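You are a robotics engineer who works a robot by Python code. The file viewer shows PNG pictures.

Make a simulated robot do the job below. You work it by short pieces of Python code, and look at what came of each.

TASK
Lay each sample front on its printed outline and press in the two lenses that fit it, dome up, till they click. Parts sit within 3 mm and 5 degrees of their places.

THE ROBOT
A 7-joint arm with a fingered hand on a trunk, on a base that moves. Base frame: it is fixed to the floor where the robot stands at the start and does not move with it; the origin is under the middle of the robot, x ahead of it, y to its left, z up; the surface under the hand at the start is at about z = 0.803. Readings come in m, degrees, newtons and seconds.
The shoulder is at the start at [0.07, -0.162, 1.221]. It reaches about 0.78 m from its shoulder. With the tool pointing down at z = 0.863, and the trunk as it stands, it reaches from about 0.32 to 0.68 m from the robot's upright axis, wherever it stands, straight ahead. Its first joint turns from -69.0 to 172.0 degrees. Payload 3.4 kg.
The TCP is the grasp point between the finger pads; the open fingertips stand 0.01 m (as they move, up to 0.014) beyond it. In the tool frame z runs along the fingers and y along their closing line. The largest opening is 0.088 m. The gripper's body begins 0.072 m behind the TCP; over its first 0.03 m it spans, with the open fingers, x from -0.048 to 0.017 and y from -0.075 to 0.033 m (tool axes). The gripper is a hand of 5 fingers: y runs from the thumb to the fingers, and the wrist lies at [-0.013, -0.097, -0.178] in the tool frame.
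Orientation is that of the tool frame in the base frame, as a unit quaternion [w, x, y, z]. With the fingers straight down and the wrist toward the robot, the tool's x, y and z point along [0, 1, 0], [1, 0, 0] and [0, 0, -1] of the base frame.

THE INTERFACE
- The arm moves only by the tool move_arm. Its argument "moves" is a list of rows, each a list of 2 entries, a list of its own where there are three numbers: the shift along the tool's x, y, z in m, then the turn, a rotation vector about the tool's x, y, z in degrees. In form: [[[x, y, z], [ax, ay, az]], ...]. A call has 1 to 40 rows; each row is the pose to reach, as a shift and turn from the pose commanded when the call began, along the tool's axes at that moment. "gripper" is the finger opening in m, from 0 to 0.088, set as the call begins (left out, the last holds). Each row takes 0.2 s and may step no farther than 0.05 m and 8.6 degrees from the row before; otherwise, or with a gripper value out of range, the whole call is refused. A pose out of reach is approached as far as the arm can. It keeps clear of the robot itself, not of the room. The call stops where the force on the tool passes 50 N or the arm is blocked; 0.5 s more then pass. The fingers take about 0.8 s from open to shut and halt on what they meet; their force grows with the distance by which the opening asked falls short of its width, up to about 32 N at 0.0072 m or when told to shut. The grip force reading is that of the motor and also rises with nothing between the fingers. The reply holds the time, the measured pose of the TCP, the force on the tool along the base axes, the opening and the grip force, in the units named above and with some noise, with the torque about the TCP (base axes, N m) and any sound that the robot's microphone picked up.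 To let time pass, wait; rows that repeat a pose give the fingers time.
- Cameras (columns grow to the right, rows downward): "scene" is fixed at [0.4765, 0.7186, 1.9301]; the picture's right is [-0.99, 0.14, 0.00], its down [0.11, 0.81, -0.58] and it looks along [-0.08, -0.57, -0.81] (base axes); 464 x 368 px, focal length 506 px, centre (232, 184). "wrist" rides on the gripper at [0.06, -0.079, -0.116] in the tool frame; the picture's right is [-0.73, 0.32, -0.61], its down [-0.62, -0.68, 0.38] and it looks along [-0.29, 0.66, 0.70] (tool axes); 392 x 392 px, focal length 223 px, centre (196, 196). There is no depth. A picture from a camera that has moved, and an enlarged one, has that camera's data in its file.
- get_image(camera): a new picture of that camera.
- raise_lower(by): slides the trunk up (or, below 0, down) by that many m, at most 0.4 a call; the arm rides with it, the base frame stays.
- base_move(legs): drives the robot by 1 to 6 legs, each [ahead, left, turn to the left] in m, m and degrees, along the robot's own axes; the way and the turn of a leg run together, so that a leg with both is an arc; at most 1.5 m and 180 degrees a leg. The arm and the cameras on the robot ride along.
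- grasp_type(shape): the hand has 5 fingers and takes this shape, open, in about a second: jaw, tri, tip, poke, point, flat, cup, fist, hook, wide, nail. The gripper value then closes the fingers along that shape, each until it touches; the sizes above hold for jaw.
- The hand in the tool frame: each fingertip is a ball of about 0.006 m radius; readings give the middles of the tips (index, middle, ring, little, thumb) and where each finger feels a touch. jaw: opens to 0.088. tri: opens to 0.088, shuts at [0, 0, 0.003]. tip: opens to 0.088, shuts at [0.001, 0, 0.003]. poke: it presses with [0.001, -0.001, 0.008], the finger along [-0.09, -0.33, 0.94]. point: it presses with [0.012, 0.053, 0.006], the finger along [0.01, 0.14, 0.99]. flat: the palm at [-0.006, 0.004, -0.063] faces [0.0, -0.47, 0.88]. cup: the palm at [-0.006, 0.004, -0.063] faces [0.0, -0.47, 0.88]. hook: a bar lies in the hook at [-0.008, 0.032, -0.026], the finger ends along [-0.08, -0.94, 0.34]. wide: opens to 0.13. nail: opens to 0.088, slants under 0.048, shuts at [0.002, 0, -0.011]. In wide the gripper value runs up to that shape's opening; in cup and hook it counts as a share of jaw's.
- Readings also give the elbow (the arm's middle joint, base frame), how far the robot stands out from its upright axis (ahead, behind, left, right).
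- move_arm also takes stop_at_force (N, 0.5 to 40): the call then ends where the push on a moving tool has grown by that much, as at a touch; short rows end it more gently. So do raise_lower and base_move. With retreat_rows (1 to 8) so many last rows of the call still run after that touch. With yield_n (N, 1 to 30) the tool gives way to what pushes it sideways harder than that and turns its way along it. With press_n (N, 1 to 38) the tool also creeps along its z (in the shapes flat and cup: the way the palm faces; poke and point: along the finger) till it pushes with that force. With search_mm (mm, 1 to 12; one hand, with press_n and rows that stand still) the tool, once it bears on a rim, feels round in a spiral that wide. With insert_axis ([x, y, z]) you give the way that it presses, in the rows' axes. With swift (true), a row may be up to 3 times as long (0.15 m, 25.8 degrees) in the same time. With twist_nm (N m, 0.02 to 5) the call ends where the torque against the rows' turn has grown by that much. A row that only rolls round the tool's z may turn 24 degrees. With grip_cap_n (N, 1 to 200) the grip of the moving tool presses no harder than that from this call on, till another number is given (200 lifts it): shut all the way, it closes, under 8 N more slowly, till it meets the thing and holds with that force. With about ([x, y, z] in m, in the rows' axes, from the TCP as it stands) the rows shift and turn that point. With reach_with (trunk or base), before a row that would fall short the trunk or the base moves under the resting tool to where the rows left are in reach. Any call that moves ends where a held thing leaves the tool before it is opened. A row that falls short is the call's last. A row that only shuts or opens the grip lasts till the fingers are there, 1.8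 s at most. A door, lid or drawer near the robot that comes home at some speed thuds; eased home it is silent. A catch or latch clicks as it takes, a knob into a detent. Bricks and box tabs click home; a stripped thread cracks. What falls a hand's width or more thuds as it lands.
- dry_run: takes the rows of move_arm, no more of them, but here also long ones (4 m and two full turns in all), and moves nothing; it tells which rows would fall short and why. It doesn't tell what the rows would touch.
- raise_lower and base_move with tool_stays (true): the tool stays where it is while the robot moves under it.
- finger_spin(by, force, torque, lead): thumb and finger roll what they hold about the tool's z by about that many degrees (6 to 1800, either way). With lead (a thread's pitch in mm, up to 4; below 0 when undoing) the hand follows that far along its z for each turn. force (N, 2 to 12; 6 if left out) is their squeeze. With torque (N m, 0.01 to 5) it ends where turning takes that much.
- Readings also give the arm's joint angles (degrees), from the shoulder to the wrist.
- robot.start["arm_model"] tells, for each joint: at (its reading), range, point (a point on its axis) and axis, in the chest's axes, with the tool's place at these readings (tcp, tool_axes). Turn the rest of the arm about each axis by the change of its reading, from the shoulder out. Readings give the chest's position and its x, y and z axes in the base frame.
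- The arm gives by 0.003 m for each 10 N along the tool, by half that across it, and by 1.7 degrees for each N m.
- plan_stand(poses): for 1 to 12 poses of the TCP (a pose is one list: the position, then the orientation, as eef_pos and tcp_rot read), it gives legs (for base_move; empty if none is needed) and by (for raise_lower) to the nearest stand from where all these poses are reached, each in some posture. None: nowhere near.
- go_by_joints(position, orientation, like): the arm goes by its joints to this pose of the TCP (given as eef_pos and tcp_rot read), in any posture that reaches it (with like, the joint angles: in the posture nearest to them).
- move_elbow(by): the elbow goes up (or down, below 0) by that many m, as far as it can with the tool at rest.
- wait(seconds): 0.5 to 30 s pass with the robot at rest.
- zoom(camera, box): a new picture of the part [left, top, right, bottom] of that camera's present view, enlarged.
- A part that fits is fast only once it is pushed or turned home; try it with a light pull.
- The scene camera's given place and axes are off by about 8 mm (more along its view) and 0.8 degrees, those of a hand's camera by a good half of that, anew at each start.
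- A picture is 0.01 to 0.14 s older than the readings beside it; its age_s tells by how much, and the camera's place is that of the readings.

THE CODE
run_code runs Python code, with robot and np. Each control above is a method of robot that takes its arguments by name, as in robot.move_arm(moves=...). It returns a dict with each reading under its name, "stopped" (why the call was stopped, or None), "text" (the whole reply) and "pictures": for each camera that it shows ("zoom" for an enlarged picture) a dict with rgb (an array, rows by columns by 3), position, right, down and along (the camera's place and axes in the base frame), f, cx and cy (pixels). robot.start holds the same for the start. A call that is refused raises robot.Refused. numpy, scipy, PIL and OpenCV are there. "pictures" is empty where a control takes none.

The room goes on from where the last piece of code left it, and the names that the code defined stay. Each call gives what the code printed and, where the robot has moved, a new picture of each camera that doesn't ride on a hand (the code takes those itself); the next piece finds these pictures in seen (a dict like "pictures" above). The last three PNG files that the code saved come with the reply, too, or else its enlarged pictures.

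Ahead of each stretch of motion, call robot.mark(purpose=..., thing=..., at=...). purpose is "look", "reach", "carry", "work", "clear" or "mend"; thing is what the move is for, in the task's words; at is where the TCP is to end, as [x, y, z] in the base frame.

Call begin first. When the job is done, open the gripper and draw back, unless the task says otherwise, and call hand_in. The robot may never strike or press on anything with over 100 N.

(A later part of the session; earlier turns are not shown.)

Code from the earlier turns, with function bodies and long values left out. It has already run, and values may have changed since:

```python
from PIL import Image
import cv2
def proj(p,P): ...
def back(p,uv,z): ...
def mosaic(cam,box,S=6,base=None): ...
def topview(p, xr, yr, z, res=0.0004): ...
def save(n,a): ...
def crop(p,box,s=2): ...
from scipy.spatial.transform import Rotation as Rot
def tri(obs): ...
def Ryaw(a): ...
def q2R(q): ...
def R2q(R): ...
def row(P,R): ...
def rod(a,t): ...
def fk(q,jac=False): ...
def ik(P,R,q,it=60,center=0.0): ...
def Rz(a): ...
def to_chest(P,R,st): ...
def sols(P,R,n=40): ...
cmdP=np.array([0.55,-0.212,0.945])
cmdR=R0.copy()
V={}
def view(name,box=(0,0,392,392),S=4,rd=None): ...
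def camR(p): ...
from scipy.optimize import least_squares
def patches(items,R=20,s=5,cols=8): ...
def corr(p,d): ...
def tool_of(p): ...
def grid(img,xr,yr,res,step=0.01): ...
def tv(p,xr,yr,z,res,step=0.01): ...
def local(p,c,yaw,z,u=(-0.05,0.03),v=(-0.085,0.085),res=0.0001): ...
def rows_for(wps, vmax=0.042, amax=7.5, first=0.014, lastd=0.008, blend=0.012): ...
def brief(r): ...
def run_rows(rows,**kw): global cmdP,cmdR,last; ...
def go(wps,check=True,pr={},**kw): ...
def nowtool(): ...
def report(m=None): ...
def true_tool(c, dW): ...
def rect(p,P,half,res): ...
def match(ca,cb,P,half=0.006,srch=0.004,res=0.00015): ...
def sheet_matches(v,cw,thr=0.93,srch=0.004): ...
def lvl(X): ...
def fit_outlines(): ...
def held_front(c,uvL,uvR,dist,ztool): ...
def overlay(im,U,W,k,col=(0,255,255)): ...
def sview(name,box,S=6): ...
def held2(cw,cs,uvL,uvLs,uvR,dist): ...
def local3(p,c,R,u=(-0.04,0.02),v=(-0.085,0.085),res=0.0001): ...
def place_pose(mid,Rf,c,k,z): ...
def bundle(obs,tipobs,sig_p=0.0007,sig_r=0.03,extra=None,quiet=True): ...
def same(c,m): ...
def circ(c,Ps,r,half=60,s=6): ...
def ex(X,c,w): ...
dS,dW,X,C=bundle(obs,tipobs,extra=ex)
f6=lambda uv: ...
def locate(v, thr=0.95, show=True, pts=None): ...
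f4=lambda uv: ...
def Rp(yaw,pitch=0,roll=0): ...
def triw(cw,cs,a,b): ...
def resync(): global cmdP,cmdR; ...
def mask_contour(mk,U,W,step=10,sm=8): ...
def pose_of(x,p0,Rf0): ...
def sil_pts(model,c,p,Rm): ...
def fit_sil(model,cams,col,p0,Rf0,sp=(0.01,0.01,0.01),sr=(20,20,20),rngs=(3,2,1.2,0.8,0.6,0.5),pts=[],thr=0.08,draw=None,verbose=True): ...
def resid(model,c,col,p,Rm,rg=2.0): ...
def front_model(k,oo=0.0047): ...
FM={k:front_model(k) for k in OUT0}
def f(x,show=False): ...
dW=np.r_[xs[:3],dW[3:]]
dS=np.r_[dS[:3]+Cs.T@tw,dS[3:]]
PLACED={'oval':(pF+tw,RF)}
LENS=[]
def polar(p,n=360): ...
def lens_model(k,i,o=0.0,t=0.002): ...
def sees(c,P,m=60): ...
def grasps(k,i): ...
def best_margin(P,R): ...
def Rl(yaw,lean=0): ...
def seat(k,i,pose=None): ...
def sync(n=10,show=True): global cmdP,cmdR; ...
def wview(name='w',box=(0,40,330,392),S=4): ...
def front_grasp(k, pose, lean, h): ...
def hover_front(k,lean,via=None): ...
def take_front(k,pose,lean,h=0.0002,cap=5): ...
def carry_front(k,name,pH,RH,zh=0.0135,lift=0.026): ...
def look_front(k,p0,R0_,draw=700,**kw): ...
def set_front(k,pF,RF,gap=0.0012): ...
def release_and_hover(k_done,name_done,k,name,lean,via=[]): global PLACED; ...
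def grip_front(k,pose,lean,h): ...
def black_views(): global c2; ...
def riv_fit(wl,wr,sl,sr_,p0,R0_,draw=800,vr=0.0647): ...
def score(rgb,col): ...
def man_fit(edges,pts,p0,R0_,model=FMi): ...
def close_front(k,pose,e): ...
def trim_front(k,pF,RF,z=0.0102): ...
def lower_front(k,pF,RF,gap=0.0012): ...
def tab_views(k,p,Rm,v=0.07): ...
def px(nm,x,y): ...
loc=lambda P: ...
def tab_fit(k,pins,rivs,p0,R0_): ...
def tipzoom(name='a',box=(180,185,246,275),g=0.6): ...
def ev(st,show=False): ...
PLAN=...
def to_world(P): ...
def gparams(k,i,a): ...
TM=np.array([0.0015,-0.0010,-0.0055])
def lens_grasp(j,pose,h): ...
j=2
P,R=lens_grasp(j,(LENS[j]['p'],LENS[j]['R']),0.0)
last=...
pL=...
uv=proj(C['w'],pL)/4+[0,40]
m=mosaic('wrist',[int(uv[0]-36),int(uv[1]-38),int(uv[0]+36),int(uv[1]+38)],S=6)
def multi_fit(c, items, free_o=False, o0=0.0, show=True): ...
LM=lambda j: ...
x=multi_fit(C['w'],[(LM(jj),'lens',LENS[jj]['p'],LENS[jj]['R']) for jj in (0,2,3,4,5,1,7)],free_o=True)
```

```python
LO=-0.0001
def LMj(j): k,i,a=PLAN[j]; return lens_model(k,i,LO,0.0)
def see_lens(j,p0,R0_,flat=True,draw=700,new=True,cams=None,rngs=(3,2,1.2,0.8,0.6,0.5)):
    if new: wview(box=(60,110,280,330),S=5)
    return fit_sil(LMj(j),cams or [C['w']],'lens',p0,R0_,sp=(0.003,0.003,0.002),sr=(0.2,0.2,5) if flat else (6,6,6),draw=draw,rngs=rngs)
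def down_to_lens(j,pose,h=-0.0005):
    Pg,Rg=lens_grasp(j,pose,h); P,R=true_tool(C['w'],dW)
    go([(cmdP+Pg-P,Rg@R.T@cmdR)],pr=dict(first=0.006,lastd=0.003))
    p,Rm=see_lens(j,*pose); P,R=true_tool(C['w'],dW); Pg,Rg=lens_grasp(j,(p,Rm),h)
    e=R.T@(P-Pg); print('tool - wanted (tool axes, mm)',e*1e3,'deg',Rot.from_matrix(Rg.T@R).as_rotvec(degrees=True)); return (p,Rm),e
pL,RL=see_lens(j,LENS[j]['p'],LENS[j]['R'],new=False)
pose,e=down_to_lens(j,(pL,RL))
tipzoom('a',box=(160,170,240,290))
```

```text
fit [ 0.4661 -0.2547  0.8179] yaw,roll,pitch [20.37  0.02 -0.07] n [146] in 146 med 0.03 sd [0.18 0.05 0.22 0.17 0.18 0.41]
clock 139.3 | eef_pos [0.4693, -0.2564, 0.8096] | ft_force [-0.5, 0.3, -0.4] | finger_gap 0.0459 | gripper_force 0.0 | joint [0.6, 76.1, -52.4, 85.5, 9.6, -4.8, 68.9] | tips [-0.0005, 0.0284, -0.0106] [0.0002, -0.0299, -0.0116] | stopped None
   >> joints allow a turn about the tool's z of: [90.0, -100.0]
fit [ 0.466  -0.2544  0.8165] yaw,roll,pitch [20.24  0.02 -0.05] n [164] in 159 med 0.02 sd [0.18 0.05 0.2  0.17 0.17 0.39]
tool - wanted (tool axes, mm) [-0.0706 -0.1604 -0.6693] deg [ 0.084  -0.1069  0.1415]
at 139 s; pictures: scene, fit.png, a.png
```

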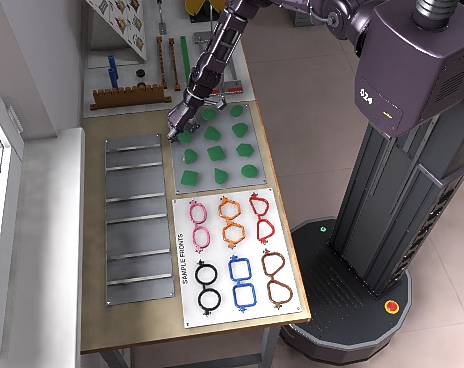

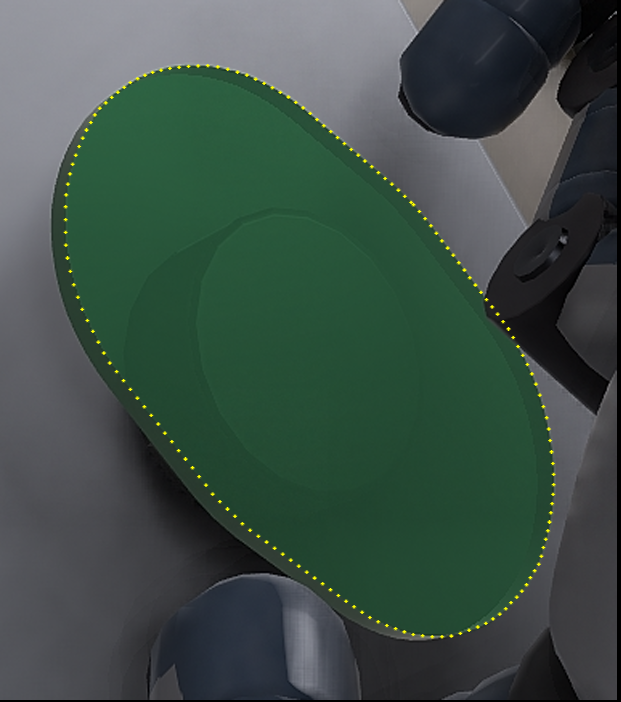

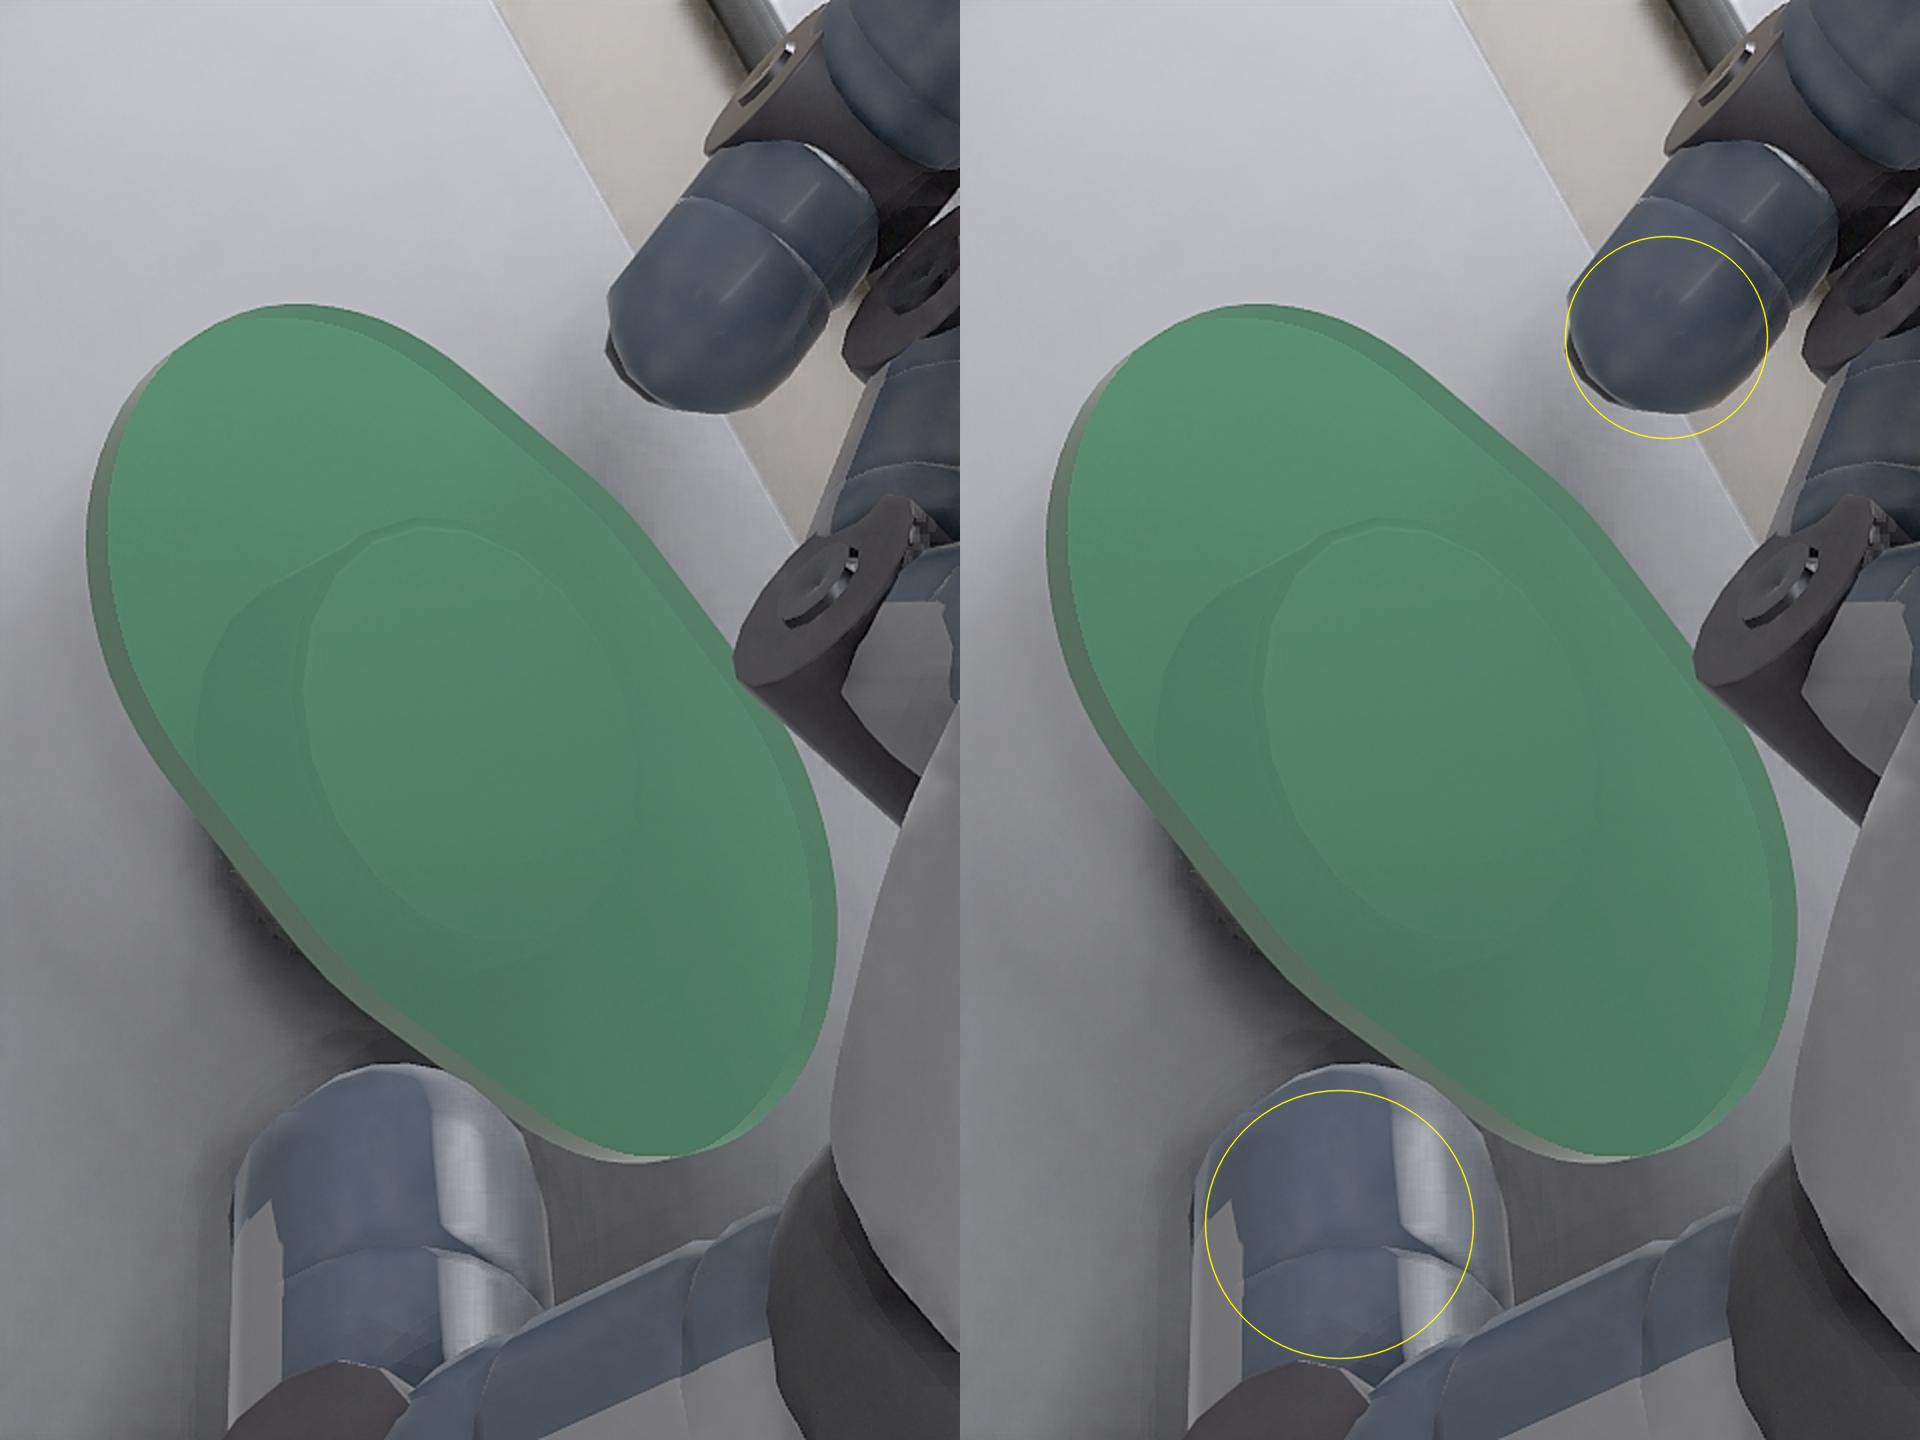

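```python
def inhand(j,p,Rm):
    P,R=true_tool(C['w'],dW); k,i,a=PLAN[j]; g=p+Rm@gparams(k,i,a)[0]
    print('grasp point (lens top edge) in tool',np.round(R.T@(g-P)*1e3,2),'lens turn in tool',np.round(Rot.from_matrix(R.T@Rm@Ryaw(a)).as_rotvec(degrees=True),1))
run_rows([row(cmdP-[0,0,0.0013],cmdR)]*2)
run_rows([row(cmdP,cmdR)],gripper=0.0,grip_cap_n=3)
pH,RH=see_lens(j,*pose,flat=False); inhand(j,pH,RH)
tipzoom('a',box=(160,170,240,290))
```

```text
clock 140.2 | eef_pos [0.4675, -0.2564, 0.808] | ft_force [-0.7, -0.6, -0.9] | finger_gap 0.0459 | gripper_force 0.0 | joint [0.5, 75.9, -52.3, 85.2, 9.6, -4.7, 68.8] | tips [-0.0005, 0.0284, -0.0106] [0.0002, -0.0299, -0.0116] | stopped None
   >> joints allow a turn about the tool's z of: [90.0, -100.0]
clock 141.6 | eef_pos [0.4672, -0.2561, 0.8083] | ft_force [-0.7, -0.5, 1.2] | finger_gap 0.0302 | gripper_force 3.3 | joint [0.4, 75.9, -52.2, 85.3, 9.5, -4.8, 68.8] | tips [0.0012, 0.0192, -0.0109] [0.0011, -0.0226, -0.0124] | stopped None
   >> mean force: [0.17, 0.06, 0.44]
   >> touch: [[0.0018, 0.0167, -0.0085], -, -, -, [0.0017, -0.019, -0.0081]]
   >> joints allow a turn about the tool's z of: [90.0, -100.0]
fit [ 0.4663 -0.2551  0.8176] yaw,roll,pitch [21.02 -0.18 -0.13] n [132] in 121 med 0.03 sd [0.48 0.06 0.57 0.58 0.64 1.13]
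grasp point (lens top edge) in tool [ 2.09 -1.6  -8.32] lens turn in tool [-0.2 -0.  -0.9]
at 142 s; pictures: scene, fit.png, a.png
```

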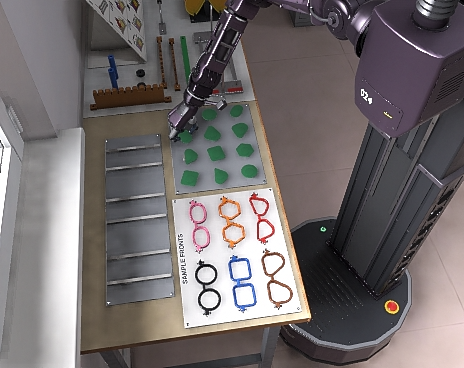

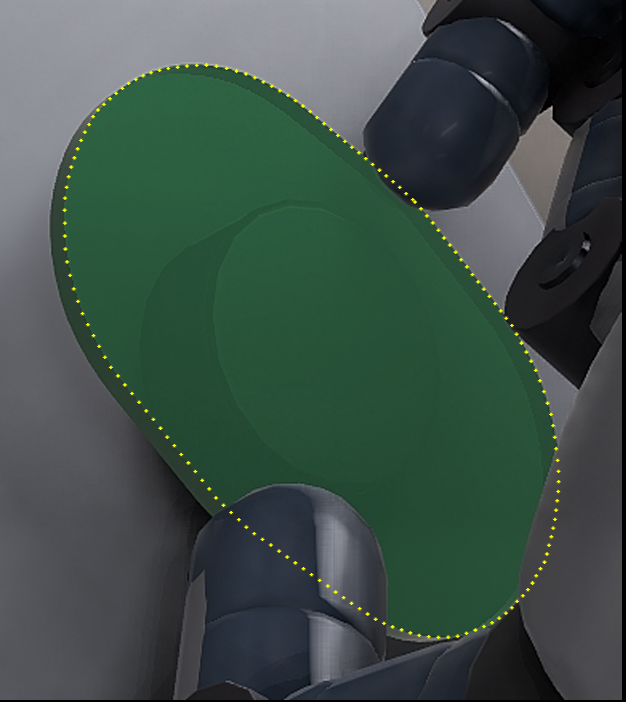

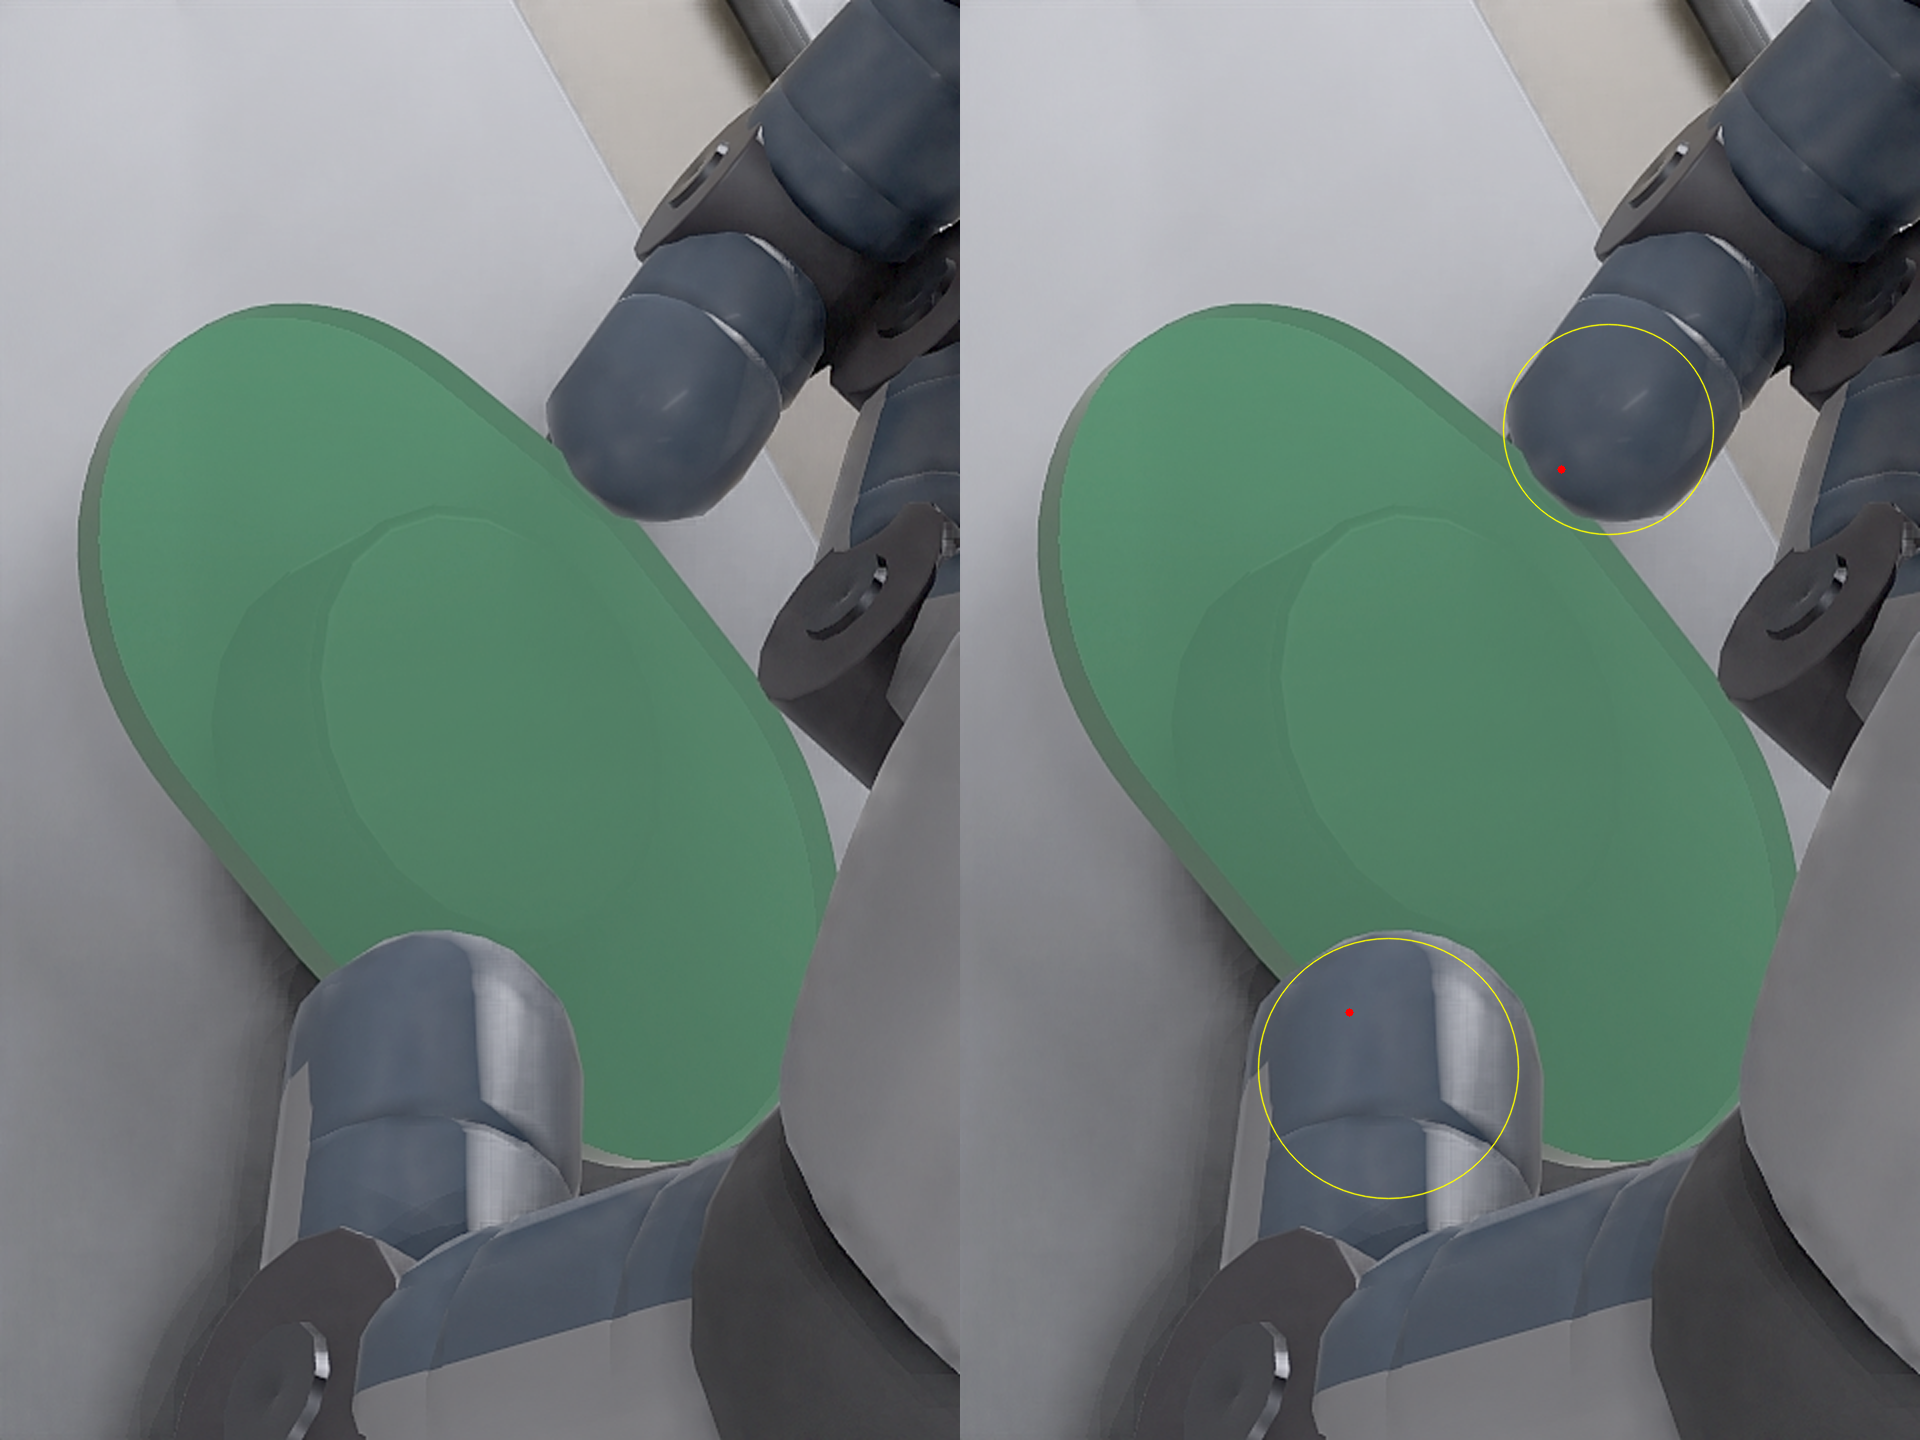

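```python
k,i,a=PLAN[j]; ps,yw=seat(k,i,PLACED[k])
robot.mark(purpose='carry',thing='oval lens',at=[float(ps[0]),float(ps[1]),0.810])
run_rows([row(cmdP+[0,0,0.002],cmdR),row(cmdP+[0,0,0.005],cmdR)])
pH,RH=see_lens(j,pH+[0,0,0.005],RH,flat=False); inhand(j,pH,RH)
```

```text
clock 142.5 | eef_pos [0.4695, -0.2559, 0.8127] | ft_force [0.1, -0.9, -0.3] | finger_gap 0.0263 | gripper_force 2.8 | joint [1.8, 76.7, -53.5, 86.0, 10.3, -5.0, 68.8] | tips [0.0019, 0.0175, -0.0101] [0.0019, -0.0212, -0.0111] | stopped None
   >> touch: [[0.0033, 0.0146, -0.0052], -, -, -, [0.0025, -0.0191, -0.0073]]
   >> joints allow a turn about the tool's z of: [90.0, -100.0]
fit [ 0.4653 -0.2541  0.8212] yaw,roll,pitch [21.26  2.72 -0.17] n [131] in 109 med 0.05 sd [0.6  0.1  0.74 0.73 0.77 1.35]
grasp point (lens top edge) in tool [ 3.8  -3.51 -8.26] lens turn in tool [-0.6  2.8 -1. ]
at 142 s; pictures: scene, fit.png
```

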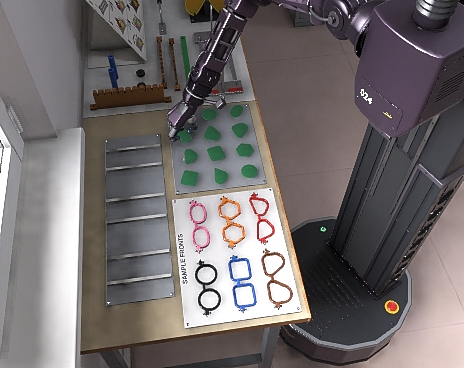

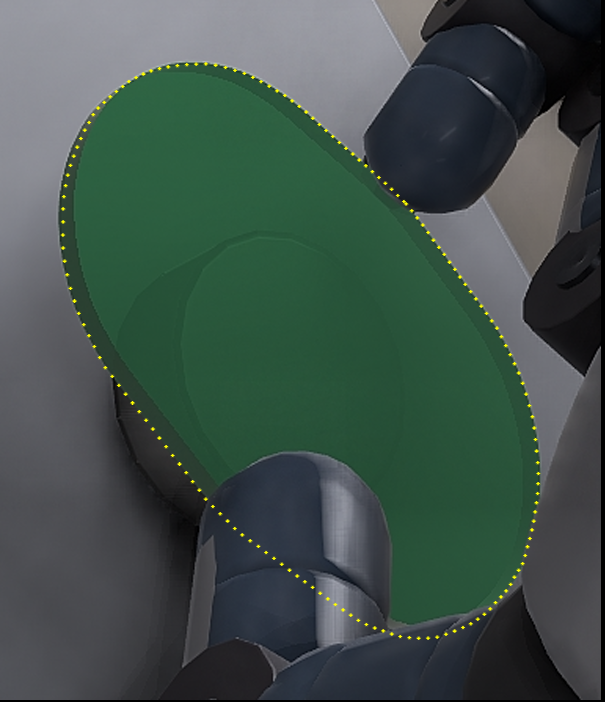

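```python
def fit_lens(md,c,p0,R0_,sp=(0.003,0.003,0.003),sr=(6,6,6),rngs=(2.5,1.5,0.8,0.5,0.4),T=0.0022,draw=700,verbose=True):
    Pm,Nm,_=md; f3=np.log(cv2.GaussianBlur(c['rgb'].astype(np.float32),(0,0),0.7)+25); gs=score(c['rgb'],'lens')
    L=np.c_[Pm,np.zeros(len(Pm))]; x=np.zeros(6); sp=np.array(sp); sr=np.radians(sr)
    smp=lambda im,q:cv2.remap(im,(q[...,0]-0.5).astype(np.float32),(q[...,1]-0.5).astype(np.float32),cv2.INTER_LINEAR,borderValue=(np.nan,)*3)
    for rg in rngs:
        p,Rm=pose_of(x,p0,R0_); _,uv,n2,sc=sil_pts((Pm,Nm,np.zeros((len(Pm),2,2))),c,p,Rm)
        dl=((proj(c,(L-[0,0,T])@Rm.T+p)-uv)*n2).sum(1); t=np.linspace(-1,1,81); ext=rg*sc+2
        def G(off):
            q=uv[:,None,:]+n2[:,None,:]*(t[None,:]*ext[:,None]+off[:,None])[...,None]
            return np.nan_to_num(np.linalg.norm(smp(f3,q-n2[:,None,:]*1.2)-smp(f3,q+n2[:,None,:]*1.2),axis=-1),nan=0),q
        g1,q1=G(dl*0); g2,_=G(dl); qi=q1+n2[:,None,:]*(np.minimum(dl,0)-4)[:,None,None]; qo=q1+n2[:,None,:]*(np.maximum(dl,0)+4)[:,None,None]
        gr=np.nan_to_num(smp(gs,qi)-smp(gs,qo),nan=0)
        d=(np.sqrt(np.minimum(g1,0.5))+np.sqrt(np.minimum(g2,0.5)))**2*np.clip(gr/0.1,0,1)
        jj=(d*(1-0.25*t**2)).argmax(1); ii=np.arange(len(jj)); ok=(d[ii,jj]>0.15)&(jj>3)&(jj<77)
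        w=(g1+g2)*(abs(np.arange(81)[None]-jj[:,None])*ext[:,None]/40<2.0); tt=(w**2*t).sum(1)/np.maximum((w**2).sum(1),1e-9); e=uv+n2*(tt*ext)[:,None]; sig=max(0.08,rg*0.15)
        def f(x):
            p,Rm=pose_of(x,p0,R0_); return ((proj(c,L[ok]@Rm.T+p)-e[ok])*n2[ok]).sum(1)/sc[ok]/sig
        so=least_squares(lambda x:np.r_[(lambda r:np.sign(r)*np.sqrt(np.log1p(r**2))*0.5)(f(x)),x[:3]/sp,x[3:]/sr],x,x_scale=[1e-3]*3+[0.02]*3); x=so.x
    p,Rm=pose_of(x,p0,R0_); r=f(x)*sig
    if verbose: print('lens',p,'yaw,roll,pitch',np.round(Rot.from_matrix(Rm).as_euler('ZXY',degrees=True),2),'n',int(ok.sum()),'/',len(ok),'in',int((abs(r)<0.15).sum()),'med %.2f'%np.median(abs(r)),'sd',np.round(np.sqrt(np.diag(np.linalg.inv(so.jac.T@so.jac)))*[1e3,1e3,1e3,57,57,57],2))
    if draw:
        uv=proj(c,L@Rm.T+p); ub=proj(c,(L-[0,0,T])@Rm.T+p); H_,W_=c['rgb'].shape[:2]
        lo=np.clip(uv.min(0)-70,0,None).astype(int); hi=np.minimum(uv.max(0)+70,[W_,H_]).astype(int); kk=draw/(hi[1]-lo[1])
        a=cv2.resize((255*(c['rgb'][lo[1]:hi[1],lo[0]:hi[0]]/255.)**0.7).astype(np.uint8),None,fx=kk,fy=kk,interpolation=cv2.INTER_CUBIC)
        for U_,col in ((uv,(255,255,0)),(ub[::2],(255,0,255))):
            for u in (U_-lo)*kk-0.5: cv2.circle(a,(int(u[0]*8),int(u[1]*8)),8,col,-1,cv2.LINE_AA,3)
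        save('fit',a)
    return p,Rm
def see_lens(j,p0,R0_,flat=True,draw=700,new=True,**kw):
    if new: wview(box=(60,110,280,330),S=5)
    return fit_lens(LMj(j),C['w'],p0,R0_,sr=(0.2,0.2,5) if flat else (6,6,6),draw=draw,**kw)
pH,RH=see_lens(j,pH-[0,0,0.001],LENS[j]['R'],flat=False,new=False,draw=900); inhand(j,pH,RH)
uv=proj(corr(robot.start['pictures']['scene'],dS),LENS[j]['p']); sview('s1',(int(uv[0]-20),int(uv[1]-20),int(uv[0]+20),int(uv[1]+20)));save('b',cv2.resize(V['s1']['rgb'],None,fx=3,fy=3,interpolation=cv2.INTER_CUBIC))
tipzoom('a',box=(175,185,235,235))
```

```text
lens [ 0.4666 -0.2541  0.8208] yaw,roll,pitch [21.58  2.78  2.72] n 148 / 165 in 119 med 0.04 sd [0.34 0.04 0.41 0.33 0.38 0.74]
grasp point (lens top edge) in tool [ 3.25 -2.35 -7.9 ] lens turn in tool [ 2.2  3.3 -1.4]
at 142 s; pictures: fit.png, b.png, a.png
```

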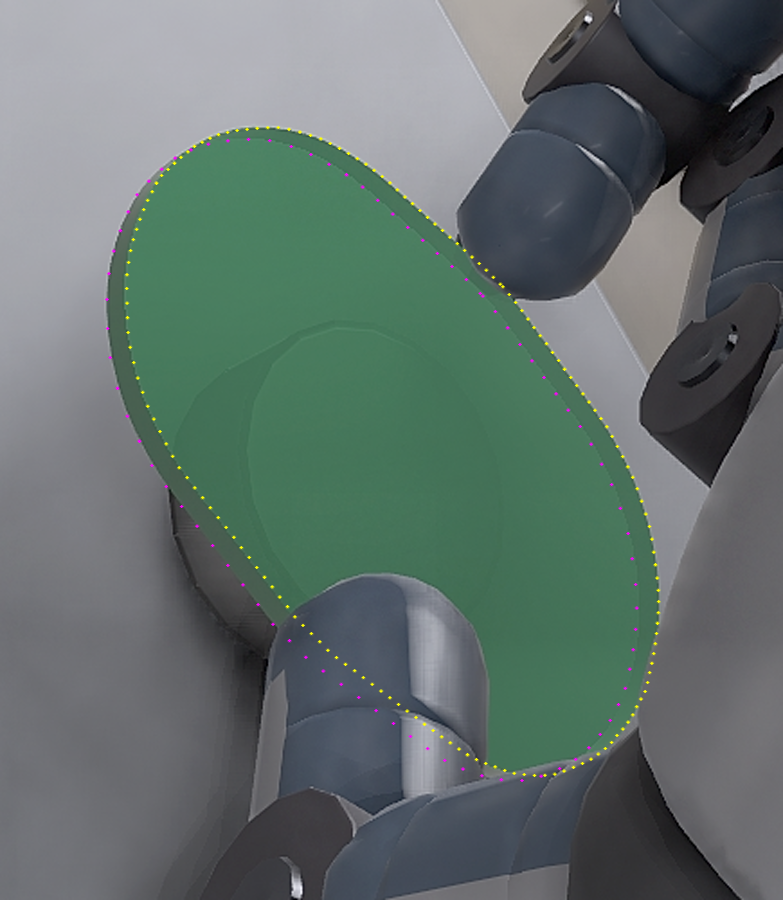

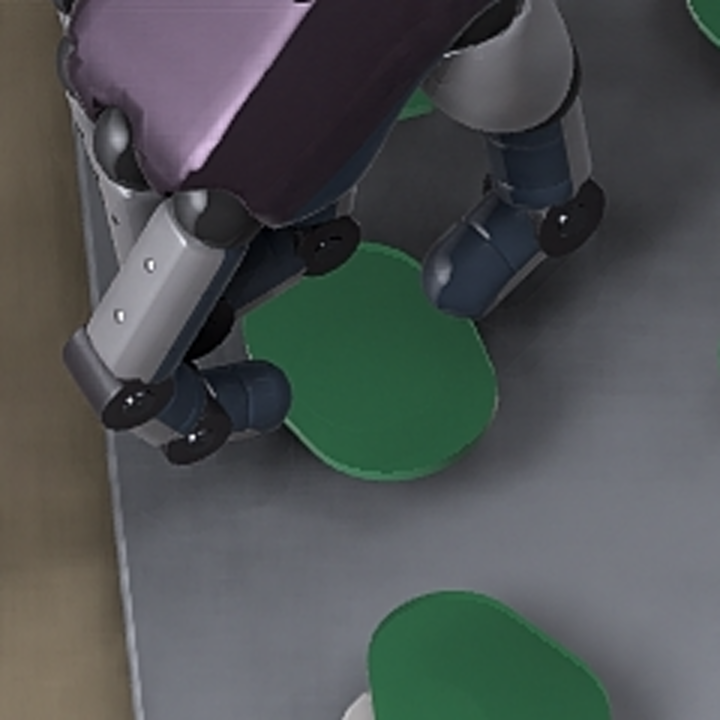

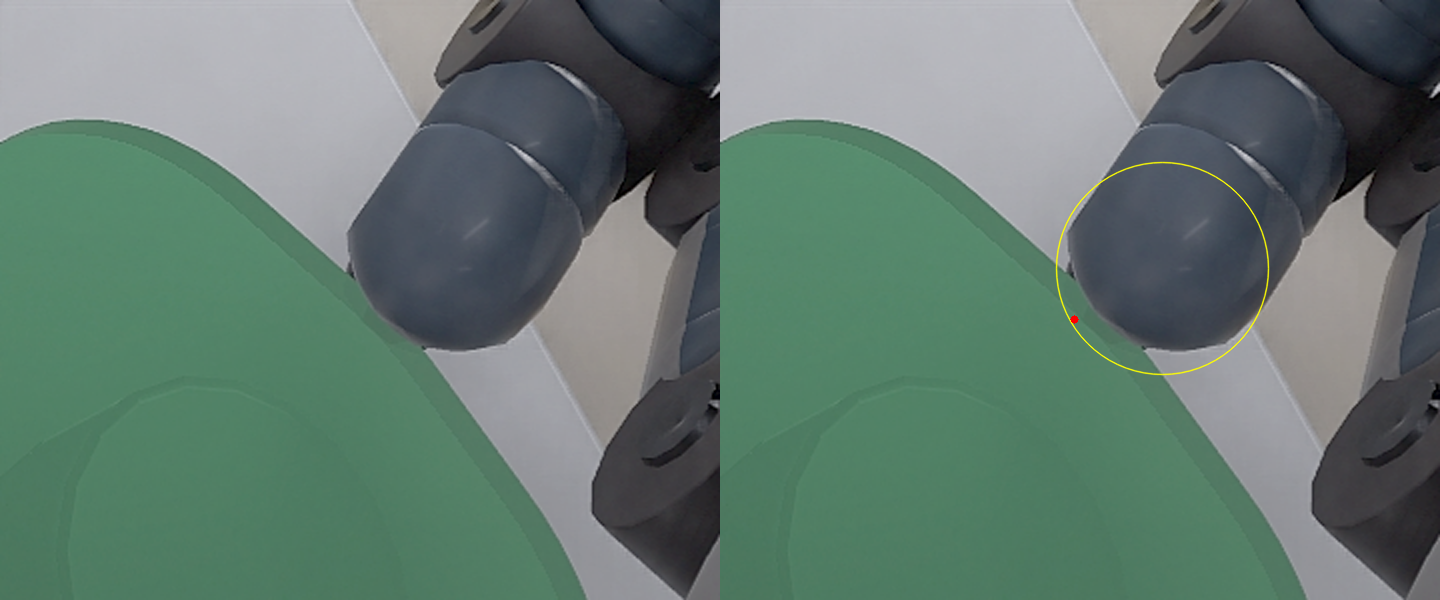

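```python
run_rows([row(cmdP+[0,0,0.003],cmdR),row(cmdP+[0,0,0.008],cmdR)])
pH,RH=see_lens(j,pH+[0,0,0.008],RH,flat=False); inhand(j,pH,RH)
```

```text
clock 143.2 | eef_pos [0.4694, -0.2546, 0.8218] | ft_force [0.3, 0.5, -0.8] | finger_gap 0.0255 | gripper_force 2.6 | joint [3.3, 78.6, -55.4, 87.9, 12.0, -5.5, 68.7] | tips [0.0019, 0.0175, -0.0101] [0.0019, -0.0212, -0.0111] | stopped None
   >> touch: [[0.0018, 0.0152, -0.0051], -, -, -, [0.0021, -0.0195, -0.0074]]
   >> joints allow a turn about the tool's z of: [80.0, -110.0]
lens [ 0.4663 -0.2532  0.8285] yaw,roll,pitch [20.23  2.78  3.46] n 141 / 165 in 118 med 0.04 sd [0.36 0.04 0.43 0.36 0.38 0.74]
grasp point (lens top edge) in tool [ 2.96 -2.21 -7.41] lens turn in tool [ 2.7  3.1 -0.2]
at 143 s; pictures: scene, fit.png
```

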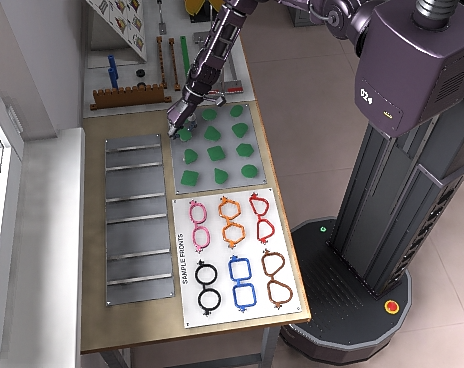

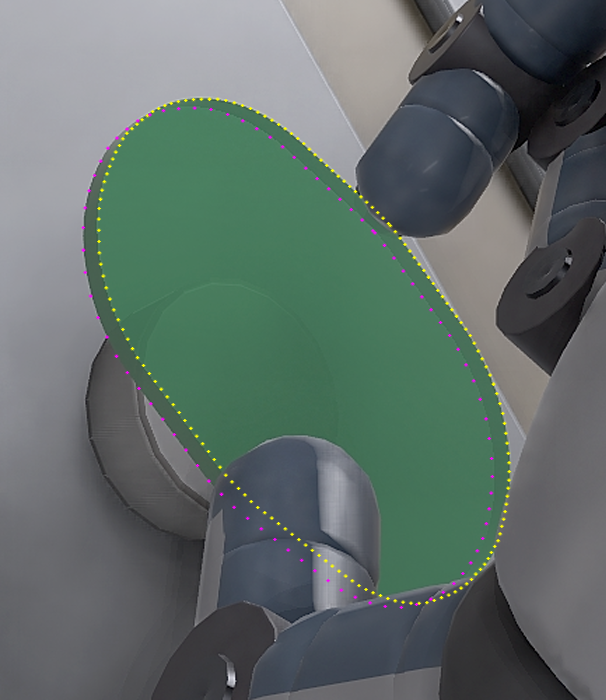

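```python
last=robot.wait(seconds=1.0); brief(last)
pH,RH=see_lens(j,pH,RH,flat=False); inhand(j,pH,RH)
```

```text
clock 144.2 | eef_pos [0.4694, -0.2546, 0.8218] | ft_force [0.4, 0.4, 0.1] | finger_gap 0.0255 | gripper_force 2.7 | joint [3.3, 78.6, -55.4, 87.9, 12.1, -5.5, 68.7] | tips [0.0019, 0.0175, -0.0101] [0.0019, -0.0212, -0.0111] | stopped None
   >> mean force: [-0.16, 0.36, -0.35]
   >> touch: [[0.0021, 0.0148, -0.0051], -, -, -, [0.0016, -0.0194, -0.007]]
lens [ 0.4663 -0.2533  0.8286] yaw,roll,pitch [20.21  2.77  3.46] n 140 / 165 in 116 med 0.04 sd [0.36 0.04 0.43 0.37 0.38 0.74]
grasp point (lens top edge) in tool [ 2.97 -2.23 -7.44] lens turn in tool [ 2.7  3.1 -0.2]
at 144 s; pictures: scene, fit.png
```

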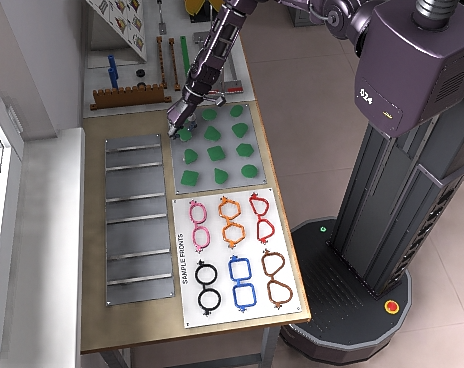

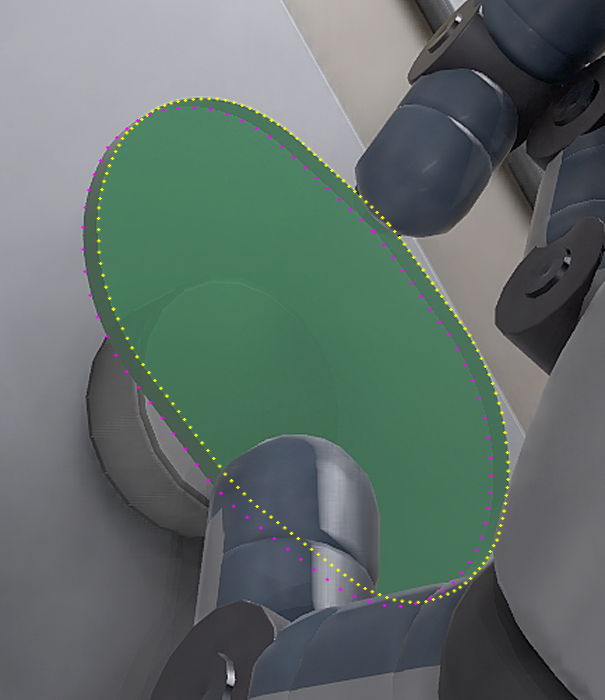

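```python
def seat_pose(j,pose=None):
    k,i,a=PLAN[j]; pose=pose or PLACED[k]; ps,yw=seat(k,i,pose); ps[2]=pose[0][2]-0.0005; return ps,Rz(yw)
def lens_to(p,Rm,sp,h,keep=1.0):
    # commanded pose that puts the lens's underside h over the rim top
    P,R=true_tool(C['w'],dW); D=sp[1]@Rm.T; Pn=sp[0]+[0,0,0.0022+h]+D@(P-p)
    return Pn-(P-cmdP)*keep,D@(cmdR if keep>0.6 else R)
def see_seat(j,p0,R0_,draw=700):
    k,i,a=PLAN[j]; wview(box=(0,40,330,392),S=4); cw=C['w']
    x=multi_fit(cw,[((lambda o,k=kk:FM[k]),kk,*PLACED[kk]) for kk in PLACED if kk!='round' and np.linalg.norm(PLACED[kk][0][:2]-cw['position'][:2])<0.17])
    pf,Rf_=fit_sil(FM[k],[cw],k,PLACED[k][0]+x[:3],PLACED[k][1],sp=(0.001,0.001,0.0003),sr=(0.05,0.05,0.3),rngs=(1.5,1,0.7,0.5),draw=draw)
    if draw: save('a',np.array(Image.open('fit.png')))
    sp=seat_pose(j,(pf,Rf_)); p,Rm=see_lens(j,p0,R0_,flat=False,draw=draw); inhand(j,p,Rm)
    print('lens - seat (mm)',np.round((p-sp[0]-[0,0,0.0022])*1e3,2),'turn',np.round(Rot.from_matrix(Rm@sp[1].T).as_euler('ZXY',degrees=True),1)); return (p,Rm),sp
def carry_lens(j,pH,RH,h=0.005,zc=0.828):
    sp=seat_pose(j); P1,R1=lens_to(pH,RH,sp,h,keep=0.0); d=P1-cmdP; d[2]=0; d/=np.linalg.norm(d)
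    go([(np.r_[cmdP[:2],max(cmdP[2],zc-0.006)]+d*0.001,cmdR),(np.r_[(cmdP+d*0.03)[:2],zc],cmdR),(np.r_[(P1-d*0.03)[:2],zc-0.002],R1),(P1,R1)],pr=dict(first=0.006,lastd=0.006,blend=0.006)); report()
    return see_seat(j,sp[0]+[0,0,0.0022+h],sp[1])
lp,sp=carry_lens(j,pH,RH)
```

```text
clock 147.1 | eef_pos [0.4594, 0.0055, 0.8161] | ft_force [0.4, 0.2, 0.3] | finger_gap 0.0156 | gripper_force 3.2 | joint [16.5, 40.0, -52.6, 100.7, -2.1, -67.6, 73.5] | tips [0.0027, 0.0112, -0.0121] [0.0003, -0.0165, -0.0106] | stopped None
   >> touch: [[0.0056, 0.0079, -0.0063], -, -, -, [0.0019, -0.0139, -0.0058]]
   >> joints allow a turn about the tool's z of: [20.0, -60.0]
tool by camera - cmd (mm) [-0.9446 -1.0422  1.0691] deg [ 0.0773 -0.0398 -0.0102] | reading-cmd [-0.5068  1.9693  0.9609] [-0.0225 -0.0086  0.006 ]
multi: seen-known [-0.42 -1.65  0.79] o -0.00 [274, 208, 0, 0] med 0.19
fit [0.4657 0.0405 0.816 ] yaw,roll,pitch [ 0.33 -0.15  0.09] n [264] in 162 med 0.14 sd [0.12 0.07 0.16 0.05 0.05 0.08]
lens [0.4566 0.0067 0.8224] yaw,roll,pitch [ 4.18 -2.47  4.77] n 125 / 165 in 119 med 0.03 sd [0.31 0.13 0.36 0.39 0.27 0.73]
grasp point (lens top edge) in tool [ 4.15 -1.48 -6.52] lens turn in tool [ 7.6  1.2 -4.1]
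lens - seat (mm) [-0.46  1.78  4.71] turn [ 3.9 -2.5  4.8]
at 147 s; pictures: scene, a.png, fit.png
```

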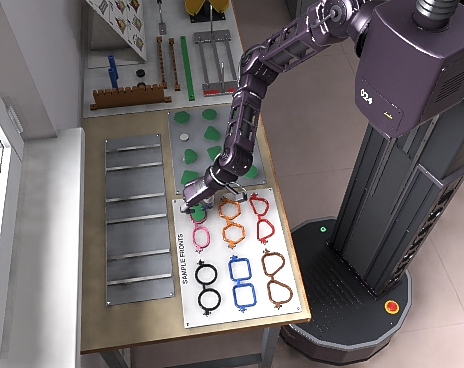

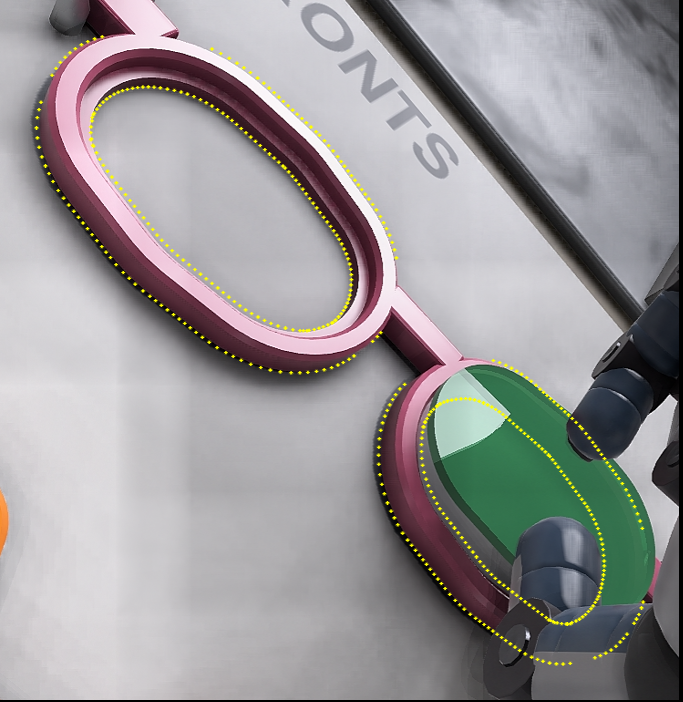

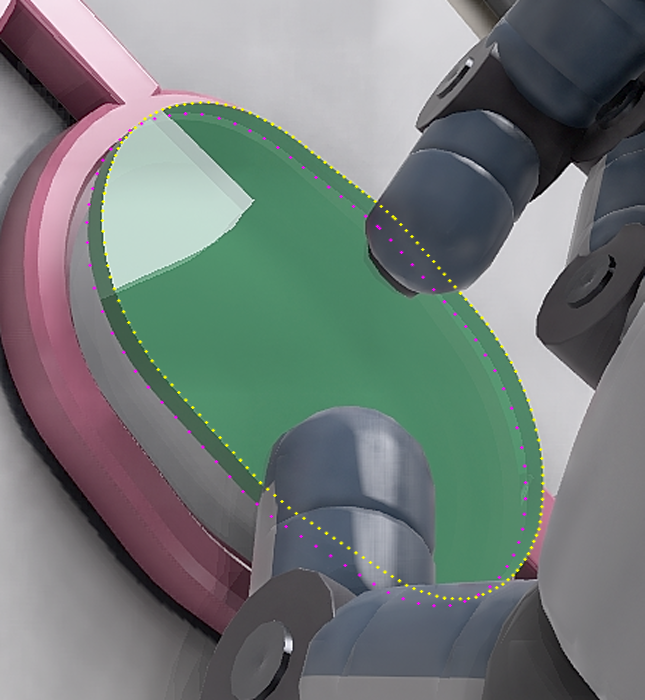

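```python
uv=proj(corr(robot.start['pictures']['scene'],dS),lp[0]); sview('s1',(int(uv[0]-20),int(uv[1]-20),int(uv[0]+20),int(uv[1]+20)));save('b',cv2.resize((255*(V['s1']['rgb']/255.)**0.7).astype(np.uint8),None,fx=4,fy=4,interpolation=cv2.INTER_CUBIC))
tipzoom('a',box=(170,195,235,280))
p,Rm=fit_sil(lens_model('oval',1,LO,0.0022),[C['s1']],'lens',lp[0],lp[1],sp=(0.003,0.003,0.0005),sr=(1,1,3),draw=600)
```

```text
fit [0.4568 0.0085 0.8223] yaw,roll,pitch [ 3.99 -1.44  4.77] n [107] in 69 med 0.13 sd [0.07 0.33 0.49 0.47 0.91 0.59]
at 147 s; pictures: b.png, a.png, fit.png
```

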